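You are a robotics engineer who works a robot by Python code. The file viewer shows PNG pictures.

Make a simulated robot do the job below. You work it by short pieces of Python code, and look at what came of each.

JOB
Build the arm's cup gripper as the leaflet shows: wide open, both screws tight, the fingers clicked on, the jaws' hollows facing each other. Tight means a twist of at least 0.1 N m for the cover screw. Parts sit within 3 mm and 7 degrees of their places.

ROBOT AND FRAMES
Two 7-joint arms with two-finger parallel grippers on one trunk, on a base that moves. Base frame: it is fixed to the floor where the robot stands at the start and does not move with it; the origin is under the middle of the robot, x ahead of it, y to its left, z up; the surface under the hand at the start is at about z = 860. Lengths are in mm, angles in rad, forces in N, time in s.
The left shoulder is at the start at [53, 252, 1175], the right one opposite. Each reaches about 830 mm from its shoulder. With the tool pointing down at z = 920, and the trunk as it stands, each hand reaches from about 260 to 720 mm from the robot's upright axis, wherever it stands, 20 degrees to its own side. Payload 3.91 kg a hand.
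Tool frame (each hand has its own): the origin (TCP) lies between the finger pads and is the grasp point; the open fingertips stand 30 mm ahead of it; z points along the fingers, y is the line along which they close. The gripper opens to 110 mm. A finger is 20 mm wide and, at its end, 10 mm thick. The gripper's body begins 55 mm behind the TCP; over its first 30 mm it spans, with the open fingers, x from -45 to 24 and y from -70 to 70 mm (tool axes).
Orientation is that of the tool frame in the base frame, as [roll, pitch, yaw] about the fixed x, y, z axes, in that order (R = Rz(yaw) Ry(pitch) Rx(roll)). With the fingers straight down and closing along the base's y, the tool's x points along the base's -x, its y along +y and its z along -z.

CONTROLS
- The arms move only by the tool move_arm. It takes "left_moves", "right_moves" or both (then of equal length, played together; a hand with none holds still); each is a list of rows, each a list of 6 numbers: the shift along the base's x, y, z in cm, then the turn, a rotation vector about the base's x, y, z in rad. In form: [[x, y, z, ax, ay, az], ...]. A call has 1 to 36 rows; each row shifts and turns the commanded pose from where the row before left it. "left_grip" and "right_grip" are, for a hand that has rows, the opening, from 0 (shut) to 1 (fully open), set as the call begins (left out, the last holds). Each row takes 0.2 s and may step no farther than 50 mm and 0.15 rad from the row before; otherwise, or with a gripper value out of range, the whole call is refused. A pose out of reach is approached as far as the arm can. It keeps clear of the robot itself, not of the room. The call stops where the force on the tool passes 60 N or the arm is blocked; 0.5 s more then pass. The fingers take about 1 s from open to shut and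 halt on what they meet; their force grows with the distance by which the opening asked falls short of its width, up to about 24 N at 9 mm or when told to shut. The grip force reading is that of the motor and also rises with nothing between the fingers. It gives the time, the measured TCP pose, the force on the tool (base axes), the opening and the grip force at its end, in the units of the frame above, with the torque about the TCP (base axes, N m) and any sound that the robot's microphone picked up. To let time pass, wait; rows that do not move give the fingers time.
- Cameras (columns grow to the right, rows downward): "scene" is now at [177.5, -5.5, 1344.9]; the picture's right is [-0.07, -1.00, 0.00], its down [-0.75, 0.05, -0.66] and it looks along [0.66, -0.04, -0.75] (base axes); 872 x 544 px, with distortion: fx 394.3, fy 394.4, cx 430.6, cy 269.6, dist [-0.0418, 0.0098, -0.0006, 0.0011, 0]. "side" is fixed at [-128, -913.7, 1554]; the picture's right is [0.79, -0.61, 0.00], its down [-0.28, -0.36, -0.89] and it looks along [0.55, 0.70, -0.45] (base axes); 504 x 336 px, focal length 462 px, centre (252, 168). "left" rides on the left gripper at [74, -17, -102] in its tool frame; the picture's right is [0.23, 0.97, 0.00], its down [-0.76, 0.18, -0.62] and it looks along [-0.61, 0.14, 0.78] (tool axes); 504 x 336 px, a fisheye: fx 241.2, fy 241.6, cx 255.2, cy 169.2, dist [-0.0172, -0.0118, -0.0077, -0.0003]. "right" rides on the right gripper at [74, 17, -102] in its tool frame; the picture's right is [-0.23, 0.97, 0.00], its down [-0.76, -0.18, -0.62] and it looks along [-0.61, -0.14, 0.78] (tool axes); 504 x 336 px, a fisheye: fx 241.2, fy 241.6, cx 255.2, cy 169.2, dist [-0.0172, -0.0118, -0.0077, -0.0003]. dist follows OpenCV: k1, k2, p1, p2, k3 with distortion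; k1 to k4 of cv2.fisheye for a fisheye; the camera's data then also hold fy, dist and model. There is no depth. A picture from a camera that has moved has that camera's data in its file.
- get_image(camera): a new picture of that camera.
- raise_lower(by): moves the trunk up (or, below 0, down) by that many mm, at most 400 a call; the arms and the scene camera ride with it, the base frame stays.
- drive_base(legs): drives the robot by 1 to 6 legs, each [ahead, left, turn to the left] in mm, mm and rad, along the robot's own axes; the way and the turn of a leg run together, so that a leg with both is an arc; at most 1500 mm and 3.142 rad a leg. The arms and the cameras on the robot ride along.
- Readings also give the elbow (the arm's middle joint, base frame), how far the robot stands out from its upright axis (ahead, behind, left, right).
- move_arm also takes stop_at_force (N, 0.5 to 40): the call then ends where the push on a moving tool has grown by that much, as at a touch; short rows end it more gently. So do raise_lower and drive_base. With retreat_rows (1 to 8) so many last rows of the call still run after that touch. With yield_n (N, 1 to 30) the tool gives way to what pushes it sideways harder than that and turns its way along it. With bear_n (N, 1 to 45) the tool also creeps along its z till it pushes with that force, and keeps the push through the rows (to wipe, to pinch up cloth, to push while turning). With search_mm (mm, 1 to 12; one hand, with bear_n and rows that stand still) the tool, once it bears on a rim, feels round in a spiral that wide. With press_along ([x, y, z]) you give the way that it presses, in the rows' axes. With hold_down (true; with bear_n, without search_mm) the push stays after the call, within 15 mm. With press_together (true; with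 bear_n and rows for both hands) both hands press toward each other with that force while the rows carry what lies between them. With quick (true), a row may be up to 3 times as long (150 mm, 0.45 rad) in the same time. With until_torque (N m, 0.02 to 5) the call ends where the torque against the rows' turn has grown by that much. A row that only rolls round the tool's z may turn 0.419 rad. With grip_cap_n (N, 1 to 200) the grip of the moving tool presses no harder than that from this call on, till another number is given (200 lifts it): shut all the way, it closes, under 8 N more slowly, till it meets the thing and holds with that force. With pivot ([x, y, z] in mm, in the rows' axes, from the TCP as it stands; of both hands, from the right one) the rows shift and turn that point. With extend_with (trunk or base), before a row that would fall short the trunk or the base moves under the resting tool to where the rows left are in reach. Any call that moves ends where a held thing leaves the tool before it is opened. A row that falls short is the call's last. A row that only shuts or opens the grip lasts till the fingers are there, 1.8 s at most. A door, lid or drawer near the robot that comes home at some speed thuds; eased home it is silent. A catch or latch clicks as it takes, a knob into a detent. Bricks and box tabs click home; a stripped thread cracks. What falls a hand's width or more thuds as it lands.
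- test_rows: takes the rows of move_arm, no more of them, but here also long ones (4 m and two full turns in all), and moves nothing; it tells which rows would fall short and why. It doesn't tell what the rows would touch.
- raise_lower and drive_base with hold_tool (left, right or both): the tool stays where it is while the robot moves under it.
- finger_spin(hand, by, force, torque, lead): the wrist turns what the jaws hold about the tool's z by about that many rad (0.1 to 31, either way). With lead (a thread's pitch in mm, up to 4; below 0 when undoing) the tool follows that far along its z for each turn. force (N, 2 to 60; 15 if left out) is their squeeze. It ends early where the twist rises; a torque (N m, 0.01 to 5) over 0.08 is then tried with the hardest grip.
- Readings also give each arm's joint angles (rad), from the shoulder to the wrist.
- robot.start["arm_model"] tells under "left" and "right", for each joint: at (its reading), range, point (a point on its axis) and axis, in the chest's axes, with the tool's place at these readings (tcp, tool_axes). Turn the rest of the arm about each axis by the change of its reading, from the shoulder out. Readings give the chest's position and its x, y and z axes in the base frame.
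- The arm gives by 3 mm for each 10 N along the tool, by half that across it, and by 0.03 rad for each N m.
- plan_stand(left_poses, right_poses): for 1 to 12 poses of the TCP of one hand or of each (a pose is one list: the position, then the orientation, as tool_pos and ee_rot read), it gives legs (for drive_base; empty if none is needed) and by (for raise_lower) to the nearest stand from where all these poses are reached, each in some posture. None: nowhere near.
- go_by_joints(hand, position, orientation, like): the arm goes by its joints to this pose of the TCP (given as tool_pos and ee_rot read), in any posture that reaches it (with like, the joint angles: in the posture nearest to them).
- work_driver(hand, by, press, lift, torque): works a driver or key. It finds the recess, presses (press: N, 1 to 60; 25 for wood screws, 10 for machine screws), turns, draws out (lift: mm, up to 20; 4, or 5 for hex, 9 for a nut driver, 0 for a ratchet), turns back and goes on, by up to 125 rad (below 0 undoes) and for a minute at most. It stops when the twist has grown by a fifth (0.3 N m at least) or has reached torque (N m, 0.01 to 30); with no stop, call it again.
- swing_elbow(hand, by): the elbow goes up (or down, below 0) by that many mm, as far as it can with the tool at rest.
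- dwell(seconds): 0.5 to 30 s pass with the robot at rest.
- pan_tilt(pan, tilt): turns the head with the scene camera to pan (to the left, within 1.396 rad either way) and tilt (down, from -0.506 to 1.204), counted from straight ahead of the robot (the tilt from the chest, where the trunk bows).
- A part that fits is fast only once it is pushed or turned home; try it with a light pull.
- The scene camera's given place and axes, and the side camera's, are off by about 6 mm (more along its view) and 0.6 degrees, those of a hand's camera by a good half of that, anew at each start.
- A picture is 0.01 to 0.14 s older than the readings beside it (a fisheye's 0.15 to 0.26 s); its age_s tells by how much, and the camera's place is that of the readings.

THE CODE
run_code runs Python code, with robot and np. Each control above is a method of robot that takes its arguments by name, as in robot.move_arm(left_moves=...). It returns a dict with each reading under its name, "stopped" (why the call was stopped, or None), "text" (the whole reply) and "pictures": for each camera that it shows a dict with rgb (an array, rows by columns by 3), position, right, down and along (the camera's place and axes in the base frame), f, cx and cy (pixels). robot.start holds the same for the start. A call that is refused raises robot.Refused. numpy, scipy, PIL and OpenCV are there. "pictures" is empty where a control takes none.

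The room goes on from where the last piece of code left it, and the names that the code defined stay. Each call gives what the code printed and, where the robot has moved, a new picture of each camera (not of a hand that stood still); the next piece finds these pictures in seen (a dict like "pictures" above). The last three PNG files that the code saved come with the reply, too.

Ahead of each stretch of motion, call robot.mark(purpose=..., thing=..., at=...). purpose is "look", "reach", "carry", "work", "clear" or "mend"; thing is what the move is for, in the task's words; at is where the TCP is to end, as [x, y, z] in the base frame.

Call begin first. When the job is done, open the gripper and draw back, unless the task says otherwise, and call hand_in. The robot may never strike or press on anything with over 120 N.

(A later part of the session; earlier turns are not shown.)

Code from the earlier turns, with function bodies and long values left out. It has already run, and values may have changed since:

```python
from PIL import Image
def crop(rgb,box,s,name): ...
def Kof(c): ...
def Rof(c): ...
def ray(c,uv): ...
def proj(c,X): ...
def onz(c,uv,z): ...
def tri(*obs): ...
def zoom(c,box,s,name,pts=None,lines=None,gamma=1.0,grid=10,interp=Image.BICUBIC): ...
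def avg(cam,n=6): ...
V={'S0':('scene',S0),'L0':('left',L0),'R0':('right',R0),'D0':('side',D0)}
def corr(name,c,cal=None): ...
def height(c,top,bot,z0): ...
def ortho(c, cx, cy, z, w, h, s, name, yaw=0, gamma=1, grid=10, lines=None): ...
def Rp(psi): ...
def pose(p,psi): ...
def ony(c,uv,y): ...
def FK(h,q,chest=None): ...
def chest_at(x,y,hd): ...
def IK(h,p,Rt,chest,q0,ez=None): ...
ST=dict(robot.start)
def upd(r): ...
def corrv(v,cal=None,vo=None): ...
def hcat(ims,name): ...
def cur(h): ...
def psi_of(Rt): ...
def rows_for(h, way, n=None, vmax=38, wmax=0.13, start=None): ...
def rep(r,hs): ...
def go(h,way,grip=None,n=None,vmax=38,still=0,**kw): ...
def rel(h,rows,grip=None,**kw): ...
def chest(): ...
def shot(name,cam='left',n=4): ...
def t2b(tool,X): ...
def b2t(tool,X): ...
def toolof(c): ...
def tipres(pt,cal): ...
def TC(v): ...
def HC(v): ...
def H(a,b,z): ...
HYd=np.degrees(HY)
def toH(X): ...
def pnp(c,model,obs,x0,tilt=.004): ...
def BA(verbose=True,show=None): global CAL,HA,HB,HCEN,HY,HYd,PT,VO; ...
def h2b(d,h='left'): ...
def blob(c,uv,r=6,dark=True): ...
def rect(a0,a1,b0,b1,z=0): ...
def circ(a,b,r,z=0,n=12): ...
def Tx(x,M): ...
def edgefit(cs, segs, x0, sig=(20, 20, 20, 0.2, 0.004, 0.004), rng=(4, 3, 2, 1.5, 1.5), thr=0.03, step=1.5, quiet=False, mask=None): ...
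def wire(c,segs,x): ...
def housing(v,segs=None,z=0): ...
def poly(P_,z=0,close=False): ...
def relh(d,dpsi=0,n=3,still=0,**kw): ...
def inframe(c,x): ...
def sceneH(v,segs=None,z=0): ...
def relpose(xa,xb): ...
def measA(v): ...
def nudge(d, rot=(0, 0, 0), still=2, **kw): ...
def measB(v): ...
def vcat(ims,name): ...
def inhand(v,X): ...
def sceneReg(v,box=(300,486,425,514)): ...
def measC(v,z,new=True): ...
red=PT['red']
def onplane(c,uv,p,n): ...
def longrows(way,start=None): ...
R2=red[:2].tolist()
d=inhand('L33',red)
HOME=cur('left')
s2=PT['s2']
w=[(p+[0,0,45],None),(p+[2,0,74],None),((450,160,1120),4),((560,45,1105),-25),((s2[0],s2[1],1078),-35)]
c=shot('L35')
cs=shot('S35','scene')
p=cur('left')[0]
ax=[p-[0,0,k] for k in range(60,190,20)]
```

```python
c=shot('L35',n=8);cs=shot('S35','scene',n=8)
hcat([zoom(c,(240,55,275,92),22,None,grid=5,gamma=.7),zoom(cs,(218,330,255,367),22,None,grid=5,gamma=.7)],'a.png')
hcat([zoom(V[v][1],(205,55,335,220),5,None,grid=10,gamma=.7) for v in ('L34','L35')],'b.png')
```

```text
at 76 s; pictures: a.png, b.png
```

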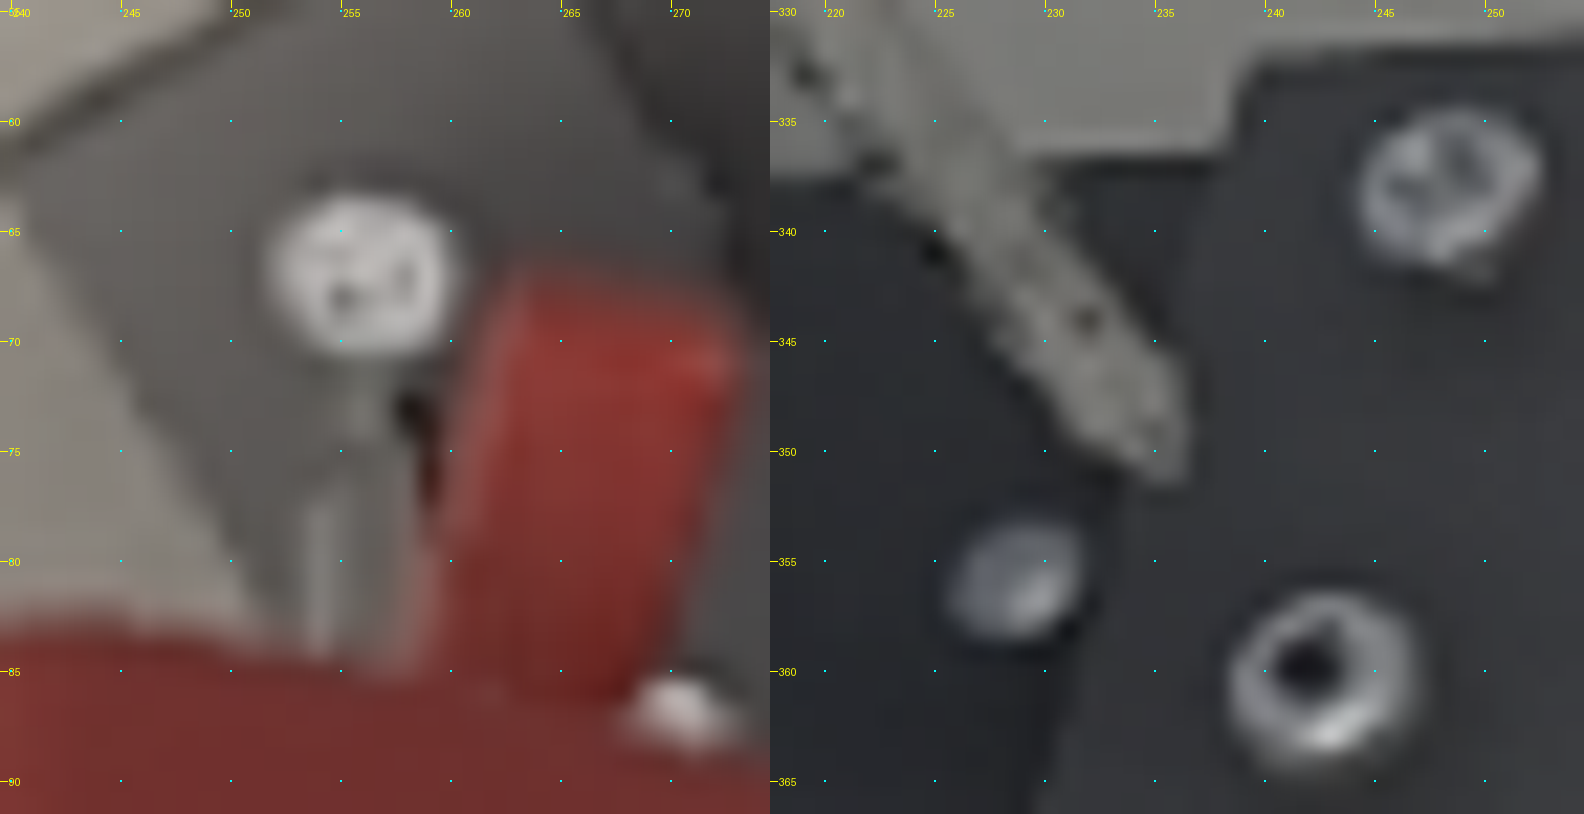

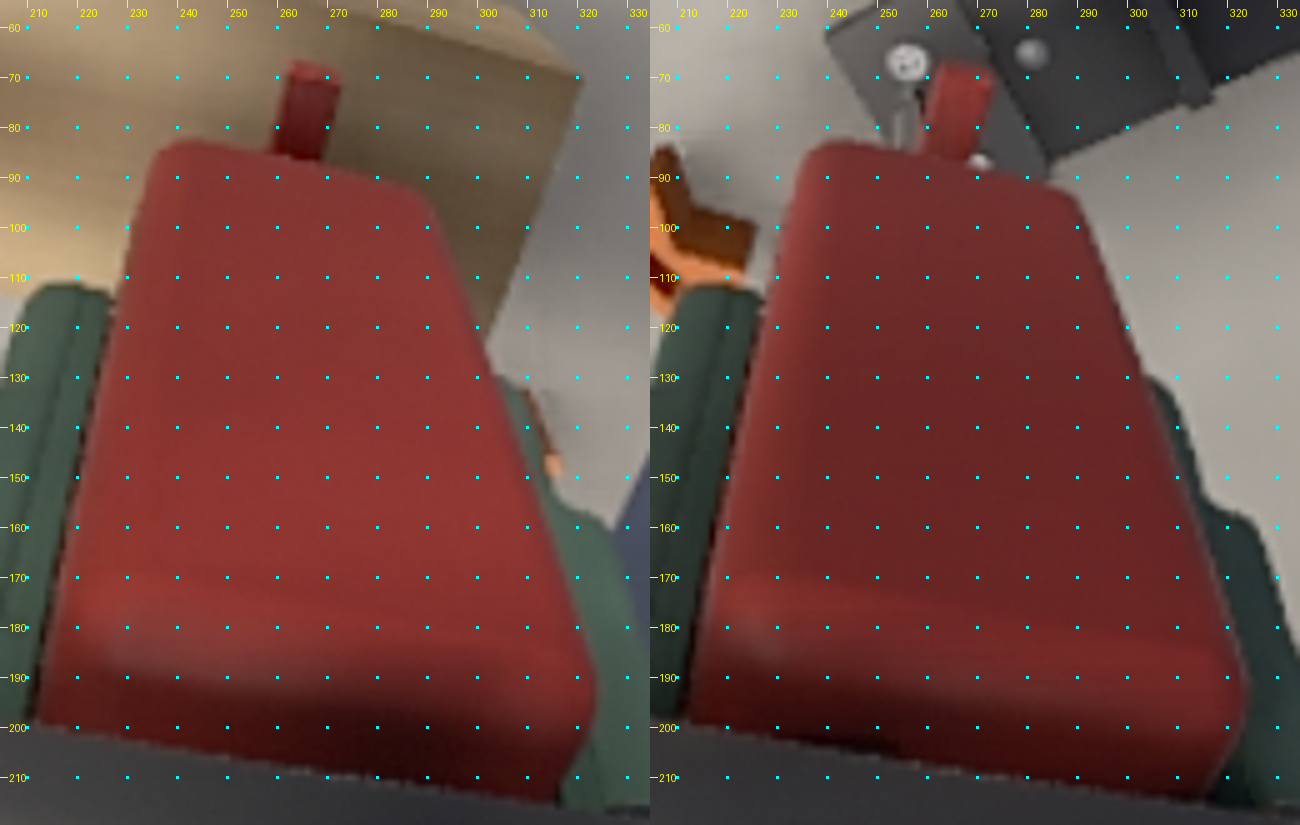

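```python
sc=tri((c,(255.9,67.1)),(cs,(242.3,359.8)));print(sc)
for v in (70,71,72):
    t=tri((c,(256.2,v)),(cs,(235.7,351)));print(t,t[0]-sc[0],inhand('L35',t[0]))
```

```text
(array([602.9 ,  -2.85, 878.43]), [[-0.0, 0.1], [-0.1, 0.1]])
(array([602.07,  -2.25, 900.89]), [[-0.0, 1.0], [-0.6, 0.9]]) [-0.83  0.61 22.46] [   0.11   -0.72 -176.3 ]
(array([602.63,  -2.45, 901.01]), [[-0.0, 0.5], [-0.3, 0.4]]) [-0.28  0.4  22.58] [   0.68   -0.57 -176.18]
(array([603.18,  -2.66, 901.15]), [[-0.0, 0.0], [-0.0, 0.0]]) [ 0.27  0.2  22.73] [   1.25   -0.43 -176.03]
at 76 s; pictures: none, as the robot has not moved
```

```python
r=rel('left',[[0,-.2,-8],[0,-.1,-6],[0,0,-2.5],[0,0,0]])
robot.mark(purpose='work',thing='first screw, drawn up on the bit',at=[s2[0],s2[1],1072])
r=upd(robot.work_driver(hand='left',by=1.0,press=6,lift=20));rep(r,'left')
c=shot('L36');cs=shot('S36','scene')
hcat([zoom(c,(230,45,285,100),14,None,grid=5,gamma=.7),zoom(cs,(208,320,263,375),14,None,grid=5,gamma=.7)],'a.png')
```

```text
left t 76.8 pos [ 604.3   -3.4 1059.8] psi -34.64 tilt [0.19 0.22] F [0.3, 0.5, -3.3] T [-0.02, 0.02, -0.02] w 41.6 gf 23.7 
   q [2.1, 0.846, -1.503, 1.95, 1.716, -1.696, 0.368] elbow [410.0, 229.6, 1209.3] chest [219.6, -281.9, 1182.3]
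   stopped: None {"left joints allow a turn about the tool's z of": [3.316, -2.618]}
left t 135.3 pos [ 601.4   -3.  1092.6] psi -34.52 tilt [ 0.24 -0.52] F [-1.2, 0.3, -3.6] T [-0.01, -0.04, 0.01] w 41.6 gf 23.9 
   q [2.114, 0.831, -1.415, 1.932, 1.747, -1.778, 0.38] elbow [409.9, 229.7, 1211.9] chest [219.6, -281.8, 1182.3]
   stopped: nothing hangs on the bit {'left_mean force': [-0.17, 0.17, -3.24], 'right_mean force': [-0.26, -0.15, -0.08], 'turned': 0.0}
at 135 s; pictures: scene, left, side, a.png
```

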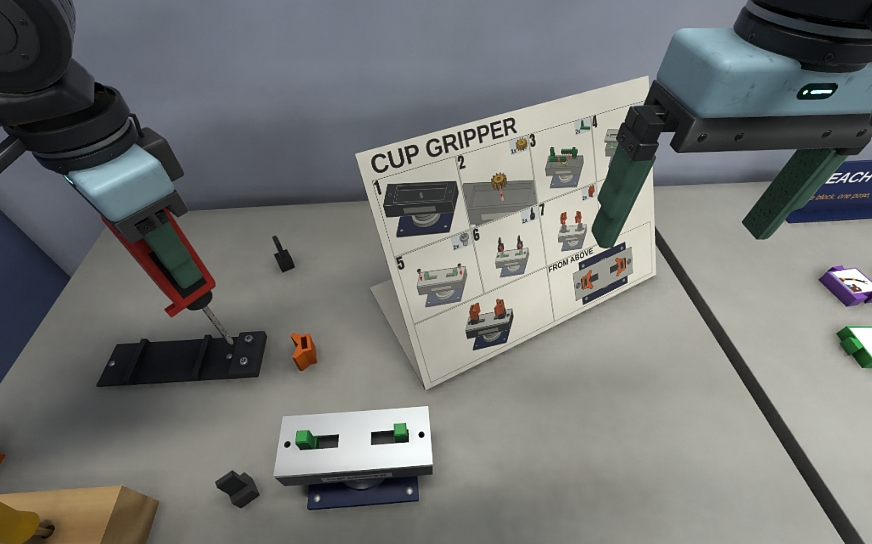

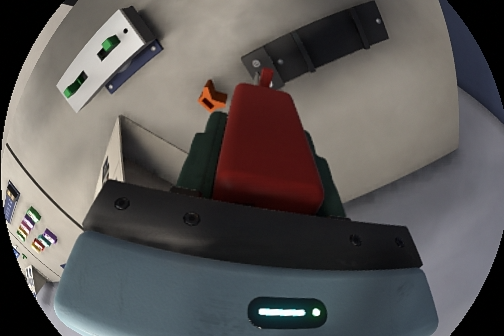

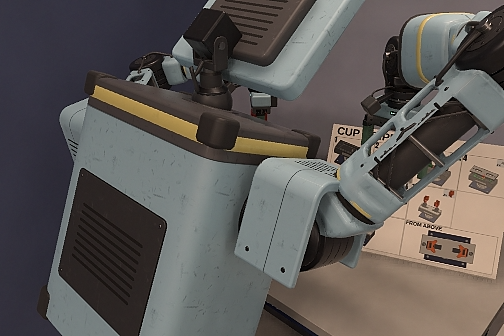

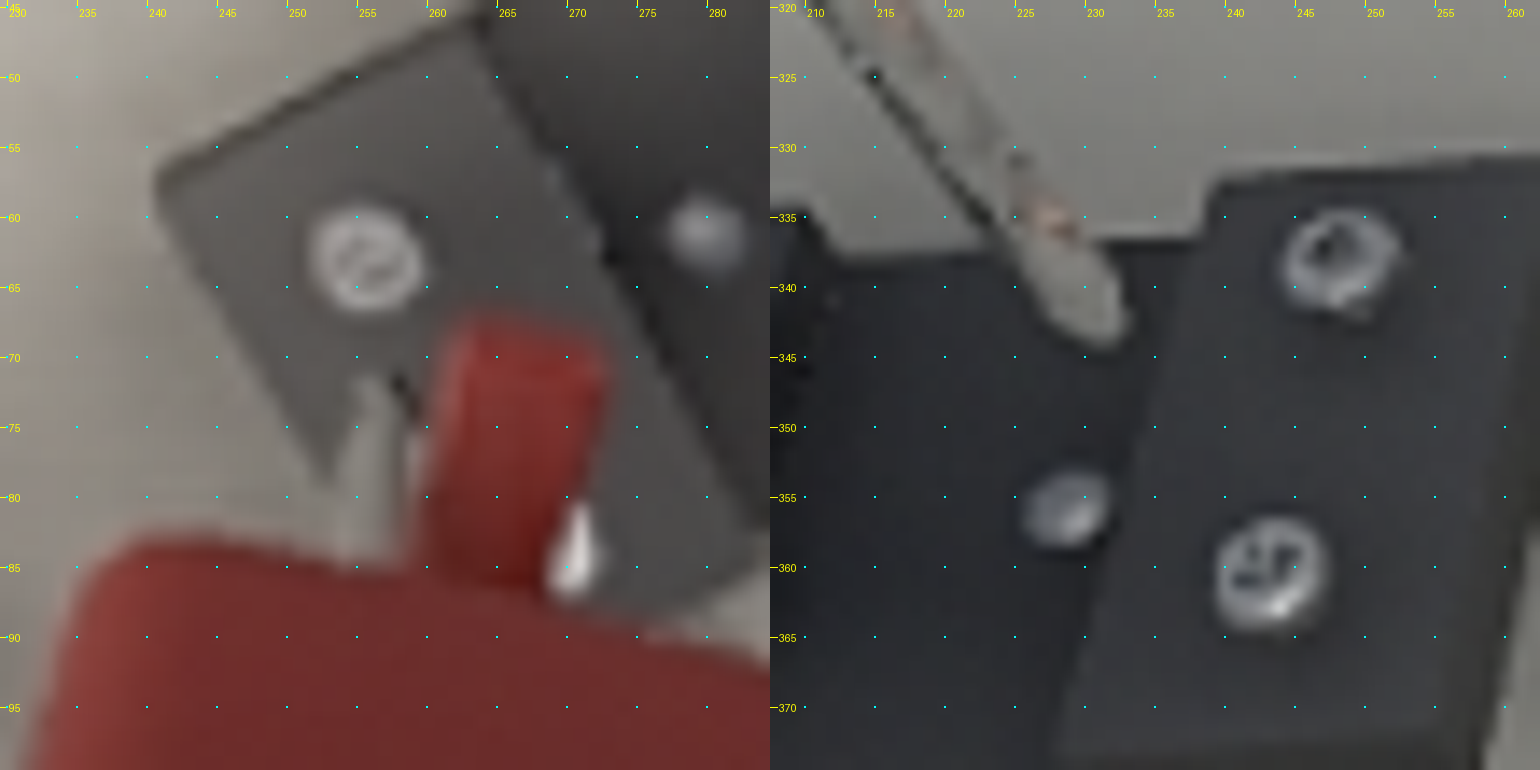

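```python
print(r['text'])
sc=tri((c,(255.6,62.9)),(cs,(243.1,360.2)));print(sc)
t=tri((c,(256.2,71)),(cs,(232,343.6)));print(t,t[0]-sc[0],inhand('L36',t[0]))
c=shot('L36',n=10);cs=shot('S36','scene',n=10)
ims=[]
for v in ('S1','S35','S36','L35','L36','L1'):
    cc=corrv(v);ims.append([ortho(cc,q[0],q[1],878.5,16,16,16,None,grid=0) for q in (sc[0],PT['s1'])])
o=Image.new('RGB',(256*6,512))
for i,a in enumerate(ims):
    for j,b in enumerate(a): o.paste(b,(256*i,256*j))
o.save('a.png')
zoom(cs,(100,200,260,370),7,'b.png',gamma=.6)
```

```text
time_s: 135.3
left_tool_pos: [601.4, -3.0, 1092.6]
left_ee_rot: [3.133, 0.005, 2.539]
left_contact_force: [-1.2, 0.3, -3.6]
left_mean force: [-0.17, 0.17, -3.24]
left_torque: [-0.01, -0.04, 0.01]
left_width: 41.6
left_finger_force: 23.9
left_joint angles: [2.114, 0.831, -1.415, 1.932, 1.747, -1.778, 0.38]
left_elbow: [409.9, 229.7, 1211.9]
right_tool_pos: [590.1, -437.4, 1176.1]
right_ee_rot: [-3.141, 0.0, -2.998]
right_contact_force: [0.9, 0.7, -0.6]
right_mean force: [-0.26, -0.15, -0.08]
right_torque: [0.01, -0.04, 0.02]
right_width: 109.9
right_finger_force: 0.1
right_joint angles: [0.042, 2.534, 0.707, 2.065, -0.724, 1.274, -2.257]
right_elbow: [417.7, -685.2, 1435.6]
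trunk travel left (down, up): [-435.0, 79.0]
robot x, y, heading: [182.6, -285.4, 0.147]
stands out: [508.0, 280.0, 547.0, 504.0]
chest position: [219.6, -281.8, 1182.3]
chest axes: [[0.9125, 0.1308, -0.3877], [-0.1419, 0.9899, -0.0001], [0.3838, 0.0551, 0.9218]]
head pan, tilt: [-0.066, 0.843]
turned: 0.0
stopped: nothing hangs on the bit
(array([601.73,  -5.01, 879.94]), [[-0.0, 0.1], [-0.1, 0.1]])
(array([602.58,  -4.99, 919.63]), [[-0.0, 0.5], [-0.3, 0.4]]) [ 0.85  0.03 39.69] [  -0.28   -0.82 -172.77]
at 135 s; pictures: a.png, b.png
```

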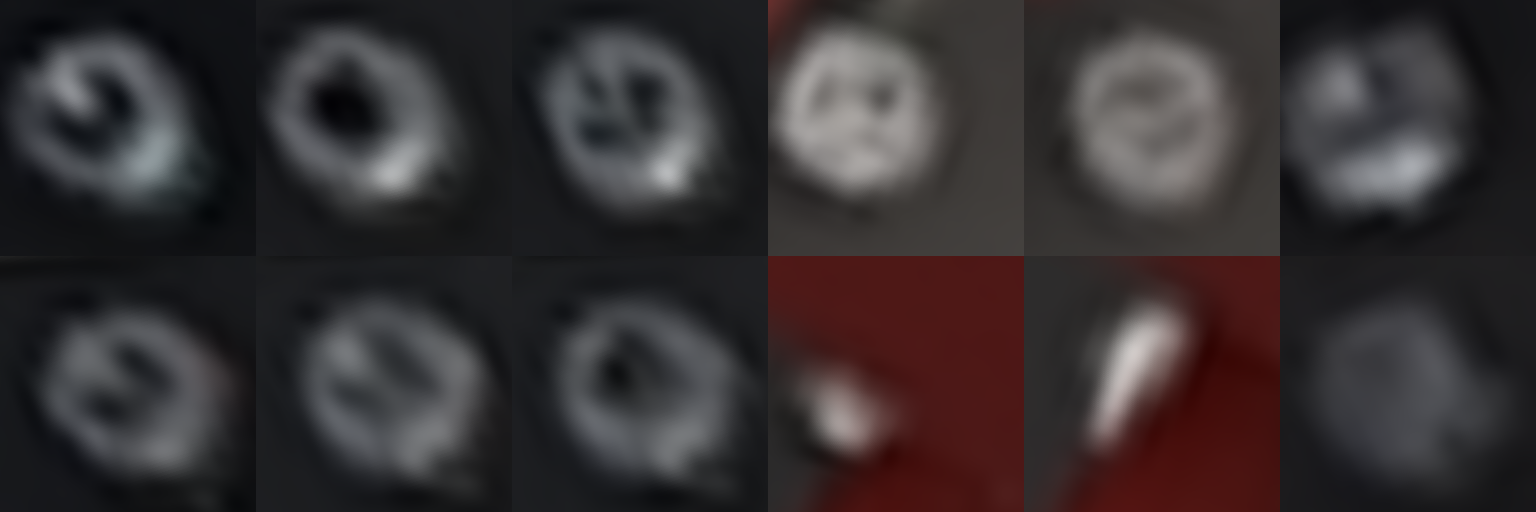

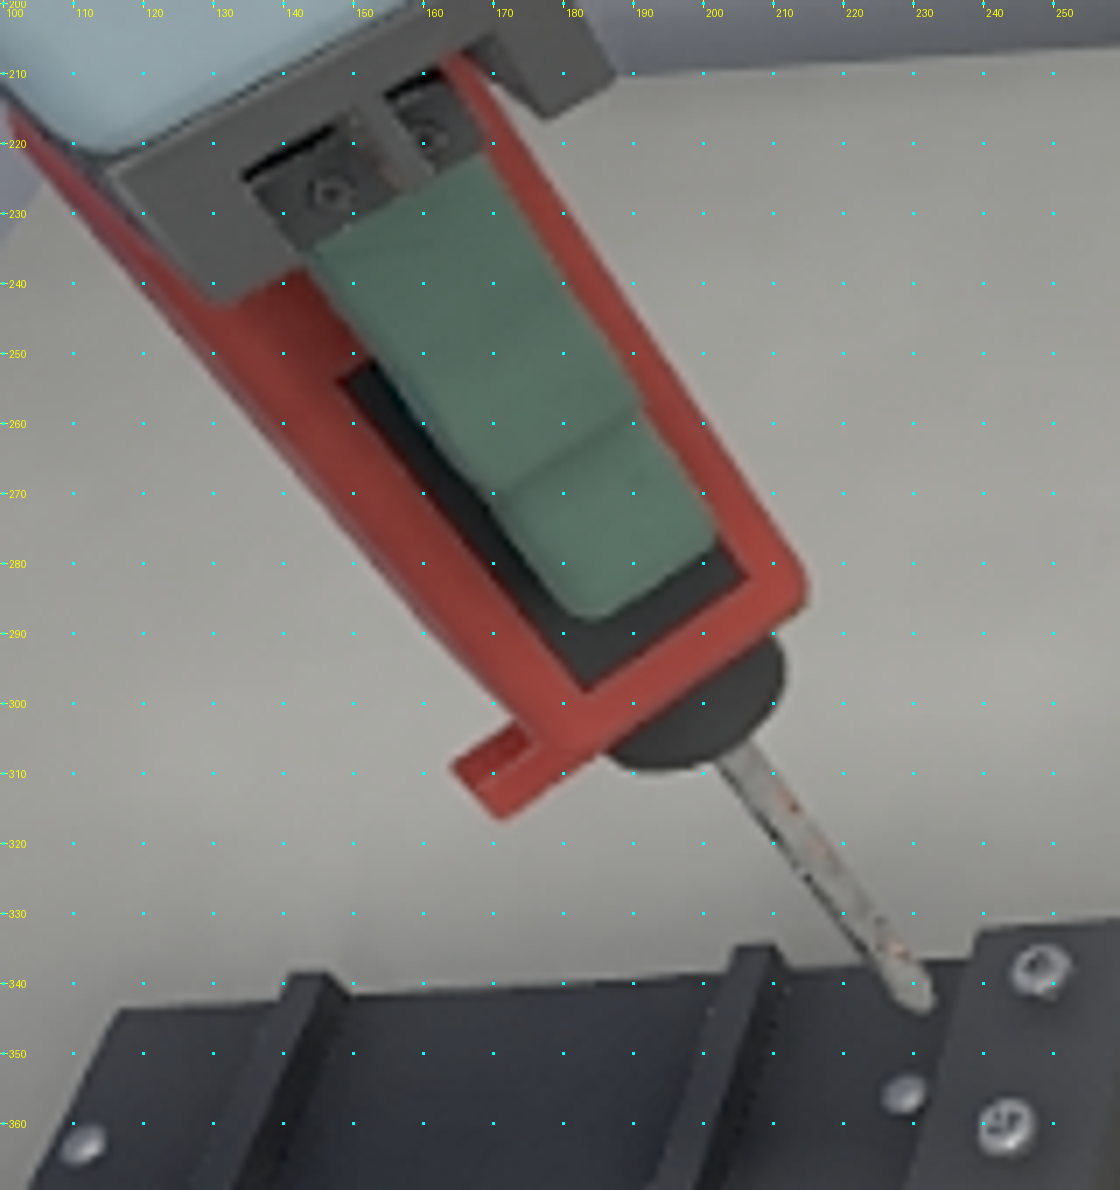

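```python
robot.mark(purpose='mend',thing='first screw, not taken by the bit',at=[602,-2.5,1052])
r=go('left',[((601.7,-2.2,1059),None)],still=3)
def look2(n,bl=(240,55,275,92),bs=(222,338,259,375)):
    c=shot('L%d'%n,n=6);cs=shot('S%d'%n,'scene',n=6)
    hcat([zoom(c,bl,22,None,grid=5,gamma=.7),zoom(cs,bs,22,None,grid=5,gamma=.7)],'a.png');return c,cs
c,cs=look2(37)
```

```text
left t 136.6 pos [ 601.5   -3.5 1059.4] psi -34.53 tilt [0.3  0.07] F [-0.6, -0.5, -4.2] T [0.01, -0.01, -0.03] w 41.6 gf 23.9 
   q [2.049, 0.845, -1.44, 1.962, 1.691, -1.731, 0.384] elbow [405.5, 233.9, 1197.3] chest [219.6, -281.8, 1182.3]
   stopped: None {'left_mean force': [0.17, -0.08, -3.02], 'right_mean force': [-0.35, -0.02, 0.08], "left joints allow a turn about the tool's z of": [3.316, -2.618]}
at 137 s; pictures: scene, left, side, a.png
```

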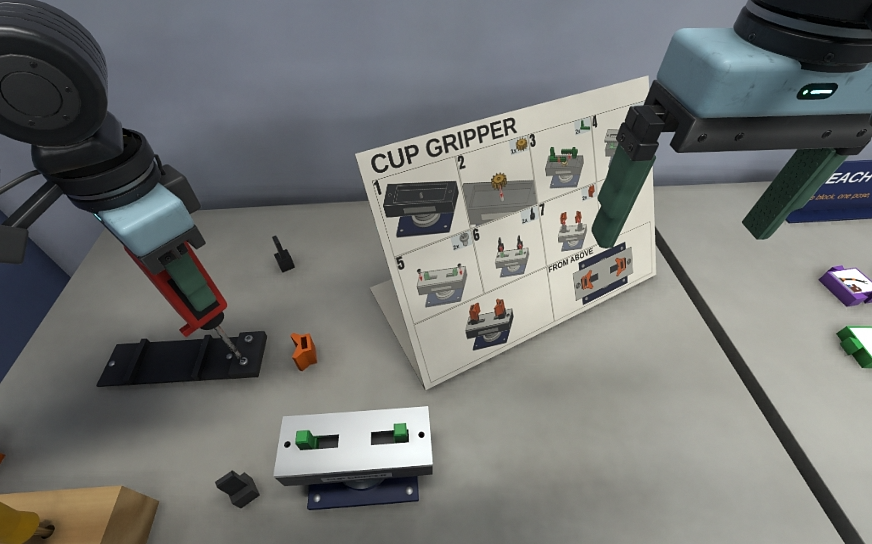

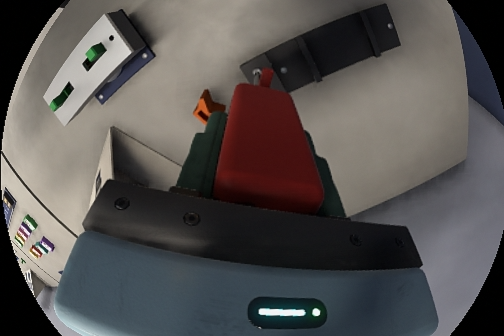

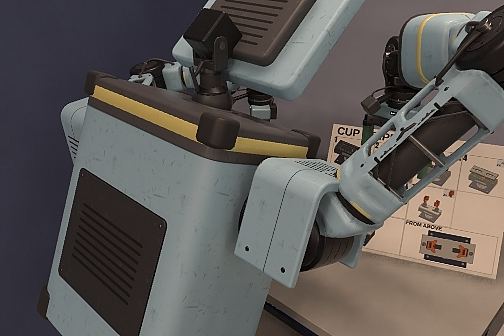

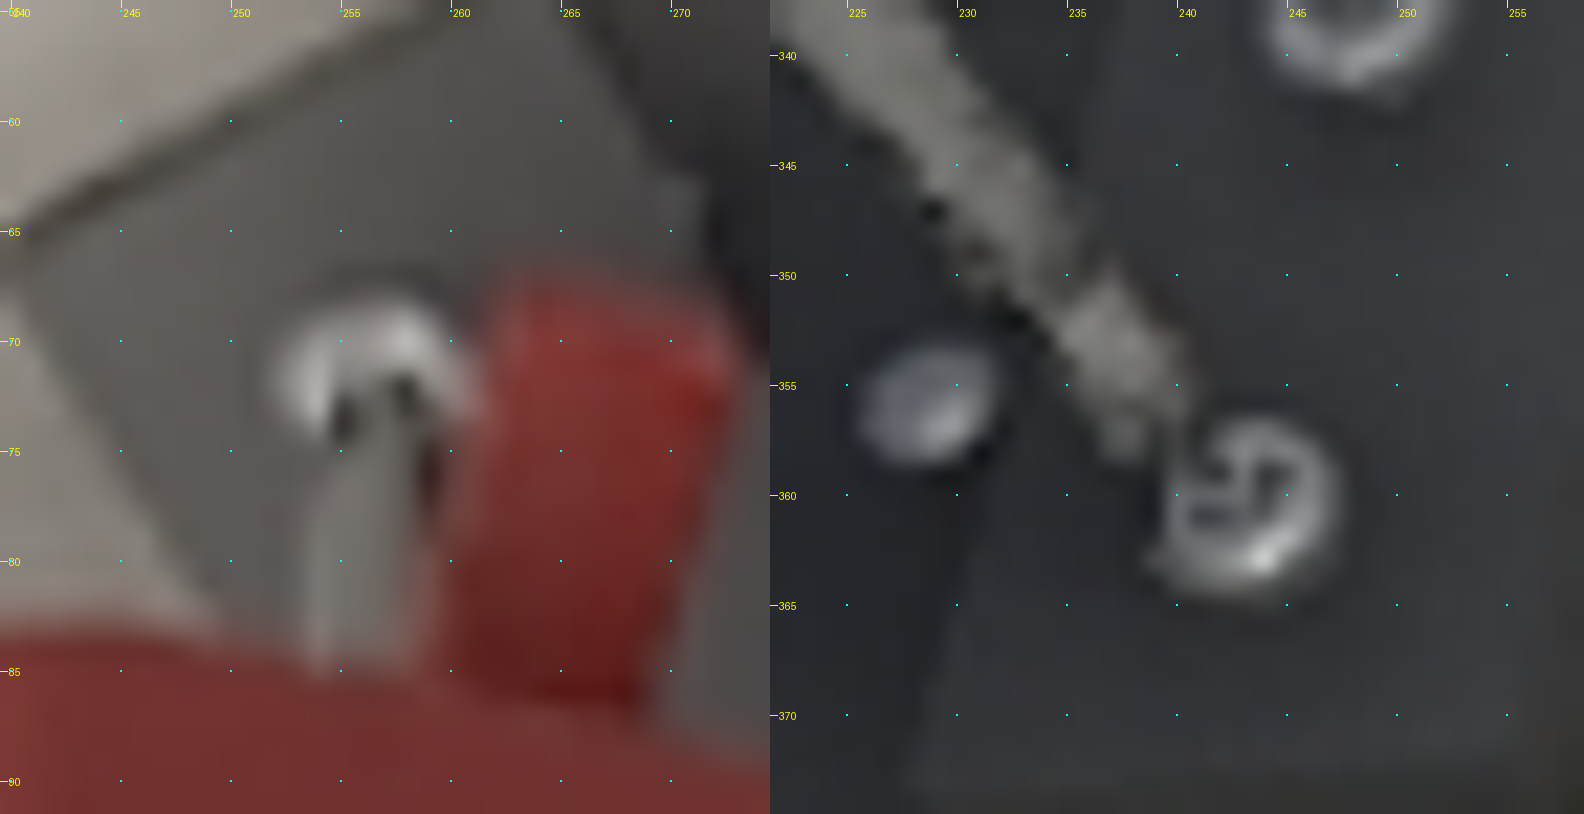

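```python
r=rel('left',[[1.0,-.2,0],[0,0,0]]+[[0,0,-1.5]]*9,stop_at_force=3.5)
c,cs=look2(38)
```

```text
left t 139.2 pos [ 600.9   -4.1 1052.2] psi -34.53 tilt [0.3  0.07] F [0.2, -0.1, -2.1] T [0.0, -0.04, 0.0] w 41.6 gf 24.2 
   q [2.032, 0.848, -1.443, 1.965, 1.676, -1.719, 0.38] elbow [411.1, 231.7, 1193.8] chest [219.5, -281.9, 1182.2]
   stopped: stopped in row 10 (left hand): the force on the tool changed by as much as was asked; the commanded pose now lies on the row's line, as far along as the tool got {"left joints allow a turn about the tool's z of": [3.316, -2.618], 'stopped in row 10 (left hand)': "the force on the tool changed by as much as was asked; the commanded pose now lies on the row's line, as far along as the tool got"}
at 139 s; pictures: scene, left, side, a.png
```

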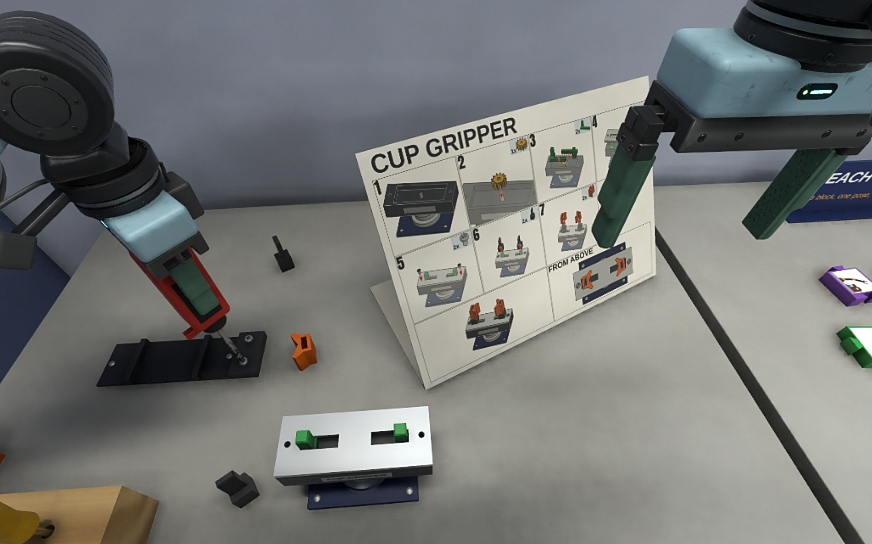

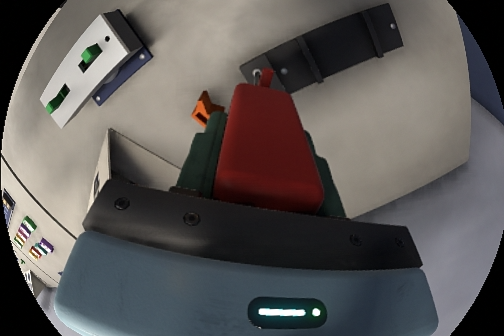

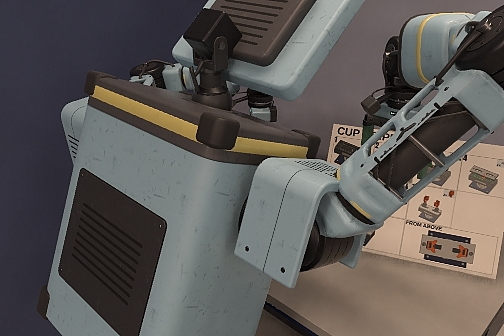

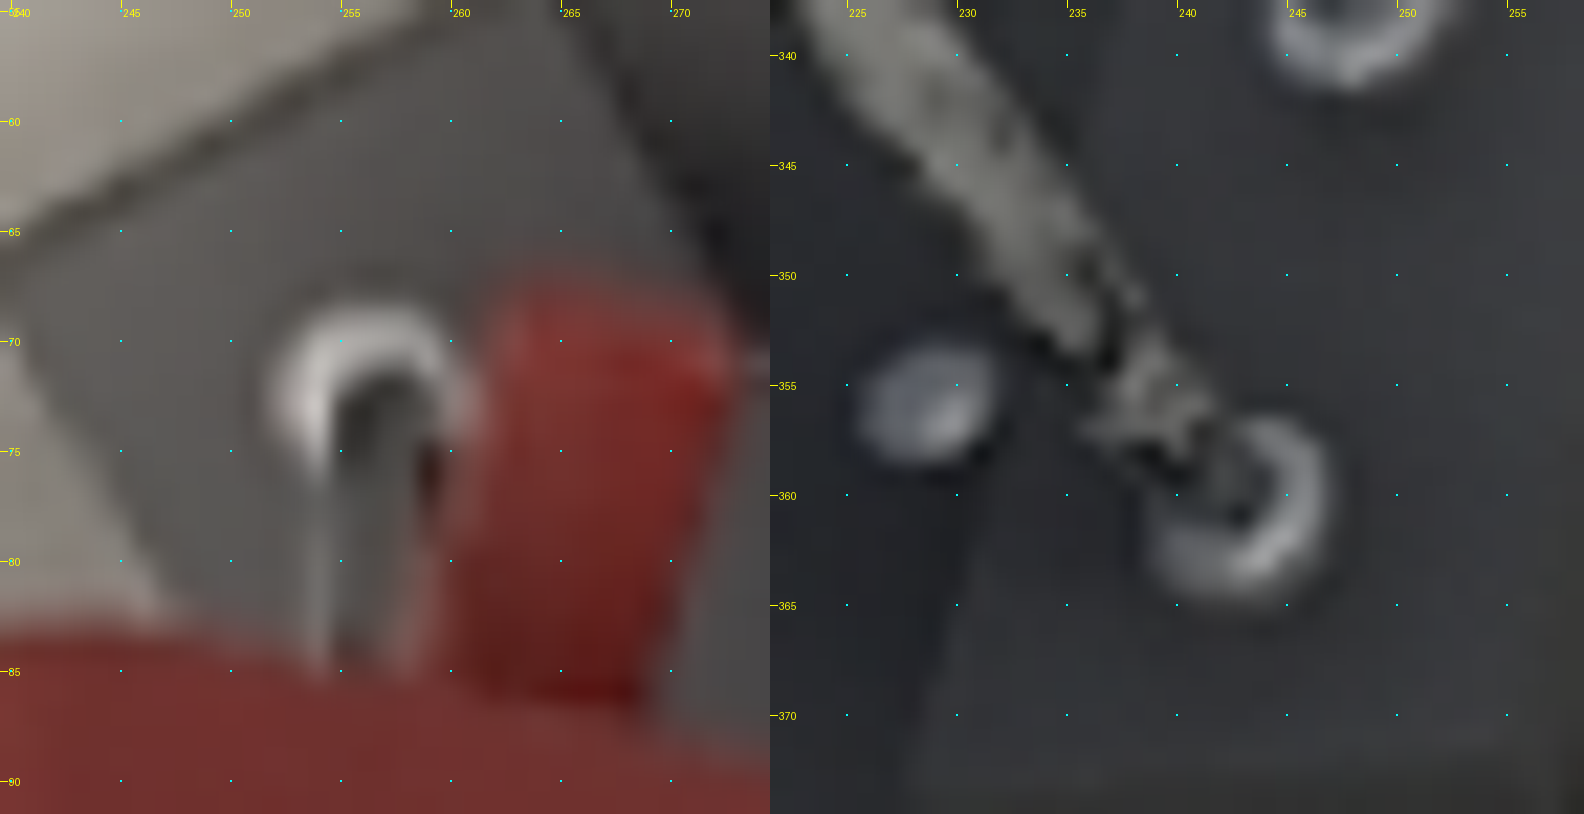

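```python
r=rel('left',[[0,0,0]]*3,bear_n=5)
r=rel('left',[[0,0,2],[0,0,3],[0,0,3],[0,0,0],[0,0,0]])
c,cs=look2(39)
```

```text
left t 140.0 pos [ 600.6   -4.  1052. ] psi -34.58 tilt [ 0.17 -0.12] F [0.2, -0.8, 3.0] T [-0.06, -0.13, 0.01] w 41.6 gf 24.0 
   q [2.03, 0.85, -1.442, 1.967, 1.674, -1.717, 0.38] elbow [410.2, 233.3, 1193.5] chest [219.3, -282.0, 1182.3]
   stopped: None {'left_mean force': [0.04, -0.6, 0.87], 'right_mean force': [-0.22, 0.01, -0.08], "left joints allow a turn about the tool's z of": [3.316, -2.618]}
left t 141.2 pos [ 600.4   -3.2 1057. ] psi -34.47 tilt [0.25 0.1 ] F [-0.2, -1.0, -3.1] T [0.01, -0.01, -0.01] w 41.6 gf 23.8 
   q [2.039, 0.848, -1.436, 1.963, 1.684, -1.73, 0.38] elbow [410.3, 232.7, 1196.4] chest [219.6, -281.8, 1182.2]
   stopped: None {'left_mean force': [0.08, 0.14, -2.82], 'right_mean force': [0.04, 0.05, -0.21], "left joints allow a turn about the tool's z of": [3.316, -2.618]}
at 141 s; pictures: scene, left, side, a.png
```

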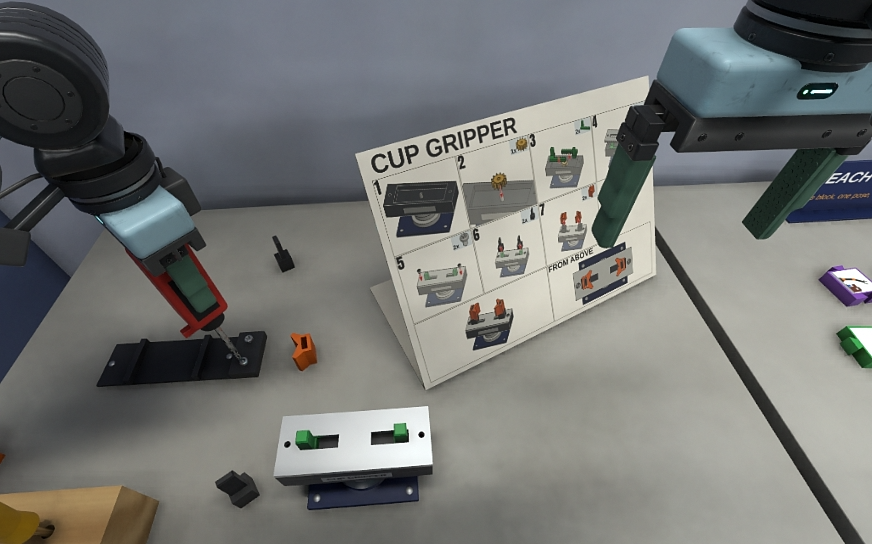

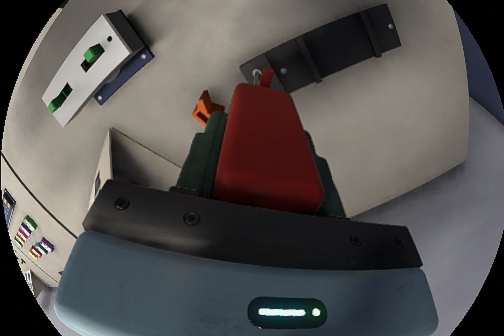

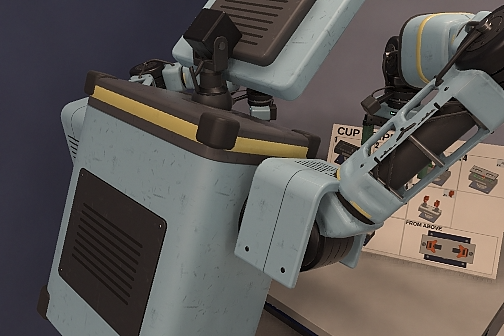

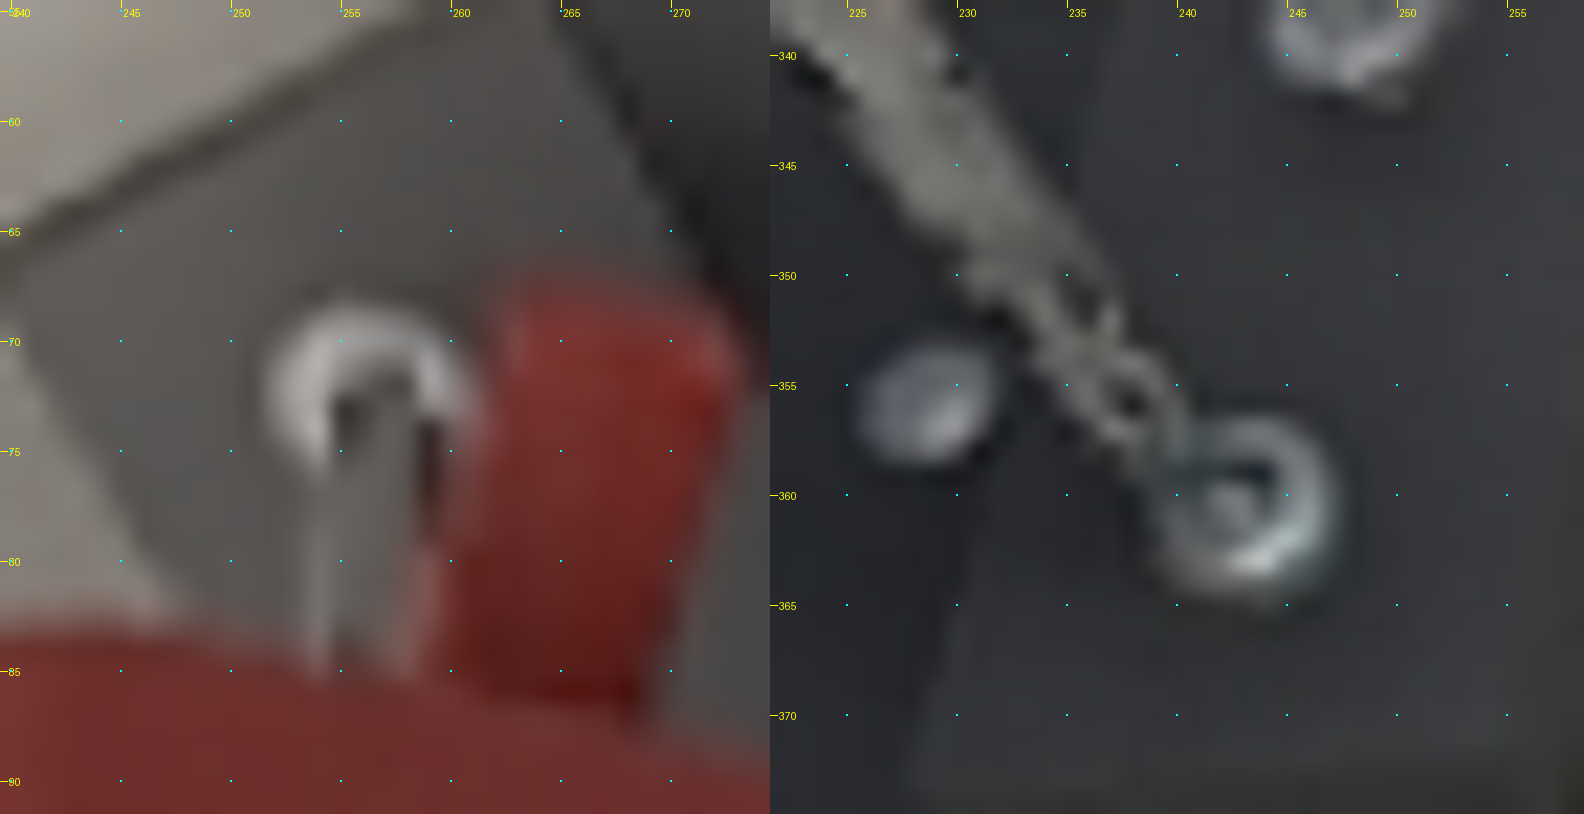

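```python
def fk():
    P_,R_=FK('left',ST['left_joint angles'],CH);return P_[-1],P_[-1]+R_@[-.5,-.5,176.3]
CH=chest()
q38=[2.03,0.85,-1.442,1.967,1.674,-1.717,0.38];P_,R_=FK('left',q38,CH);print('before',P_[-1],P_[-1]+R_@[-.5,-.5,176.3],'now',fk())
r=rel('left',[[.3,.2,-.5,0,0,.14]]*2+[[0,0,-.4,0,0,.14]]*3+[[0,0,-1.5]]*7,stop_at_force=3.5);print(fk())
r=rel('left',[[0,0,0]]*3,bear_n=5);print(fk())
c,cs=look2(40)
```

```text
before [ 601.07   -3.43 1050.6 ] [601.42  -3.76 874.3 ] now (array([ 600.77,   -2.88, 1056.21]), array([600.81,  -2.72, 879.92]))
left t 143.8 pos [ 601.6   -2.1 1053.1] psi 5.42 tilt [-0.07 -0.18] F [0.0, 0.4, -2.0] T [0.02, -0.04, 0.0] w 41.6 gf 23.5 
   q [2.044, 0.859, -1.457, 1.965, 1.682, -1.705, 1.07] elbow [406.2, 232.6, 1197.6] chest [219.4, -281.9, 1182.6]
   stopped: stopped in row 10 (left hand): the force on the tool changed by as much as was asked; the commanded pose now lies on the row's line, as far along as the tool got {"left joints allow a turn about the tool's z of": [4.014, -1.92], 'stopped in row 10 (left hand)': "the force on the tool changed by as much as was asked; the commanded pose now lies on the row's line, as far along as the tool got"}
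(array([ 601.48,   -0.85, 1051.46]), array([602.5 ,  -1.85, 875.16]))
left t 144.5 pos [ 601.3   -2.4 1052.8] psi 5.42 tilt [-0.06 -0.29] F [-0.3, 0.1, 3.7] T [0.03, -0.06, 0.03] w 41.6 gf 24.0 
   q [2.044, 0.859, -1.457, 1.967, 1.681, -1.705, 1.072] elbow [406.2, 232.6, 1197.6] chest [219.1, -282.1, 1182.8]
   stopped: None {'left_mean force': [0.43, 0.19, 0.25], 'right_mean force': [-0.14, -0.23, 0.06], "left joints allow a turn about the tool's z of": [4.014, -1.92]}
(array([ 601.19,   -1.08, 1051.4 ]), array([602.37,  -1.92, 875.1 ]))
at 145 s; pictures: scene, left, side, a.png
```

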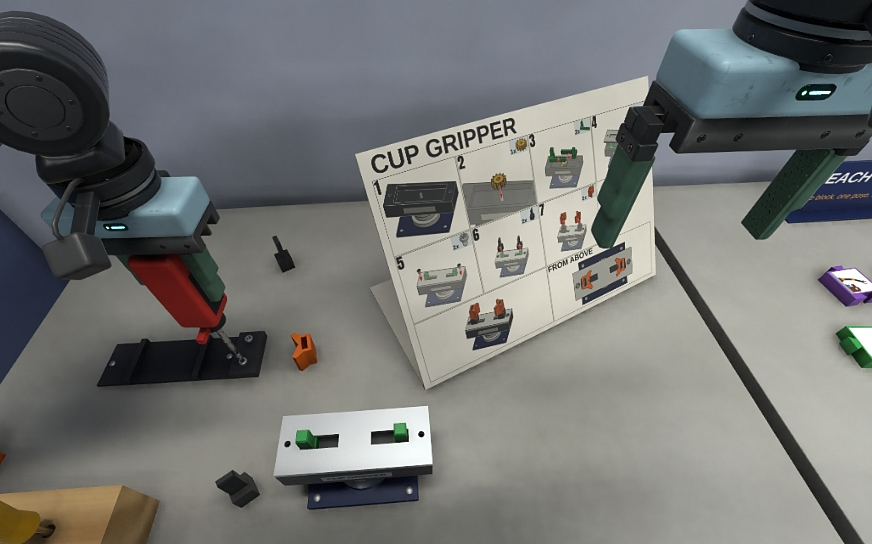

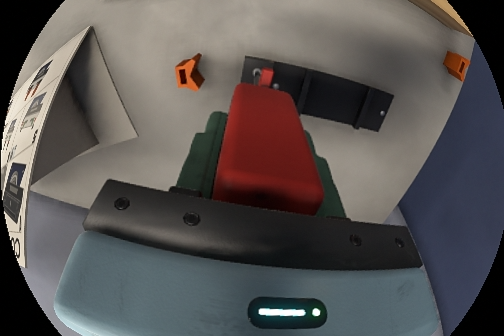

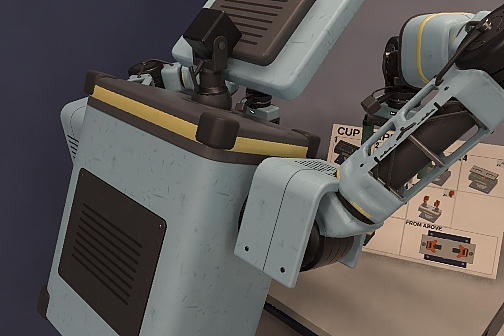

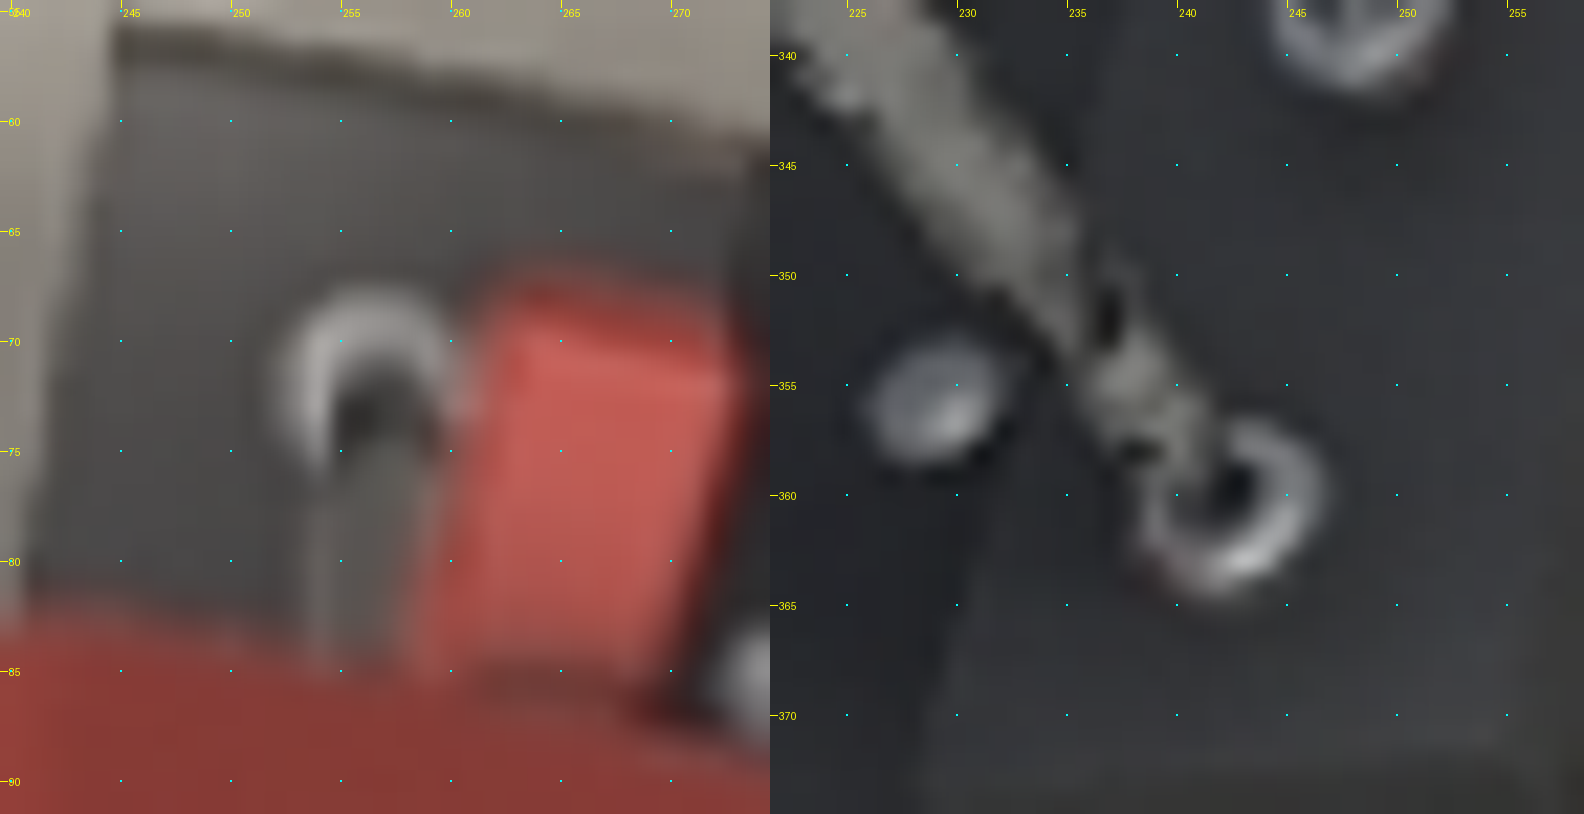

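```python
zs=[fk()[1][2]]
for i in range(6):
    r=upd(robot.move_arm(left_moves=[[0,0,-.015,0,0,-.13]]*2))
    zs.append(fk()[1][2]);print(round(psi_of(cur('left')[1]),1),fk()[1],ST['left_tool_pos'],ST['left_contact_force'],ST['left_torque'],{k:v for k,v in r.items() if k not in robot.start and 'allow' not in k})
    if zs[-1]<873.3 or ST['left_contact_force'][2]>5.5: break
c,cs=look2(41)
```

```text
-9.5 [601.67  -2.57 874.26] [601.3, -1.1, 1052.1] [0.2, 1.6, 4.9] [0.0, 0.0, 0.05] {}
-24.4 [601.36  -2.45 873.73] [601.8, -1.7, 1052.2] [0.4, -0.2, 2.1] [-0.04, 0.01, 0.07] {}
-39.0 [601.61  -2.16 875.79] [601.4, -1.2, 1052.2] [-0.6, -0.7, 5.6] [-0.02, 0.0, 0.01] {}
at 149 s; pictures: scene, left, side, a.png
```

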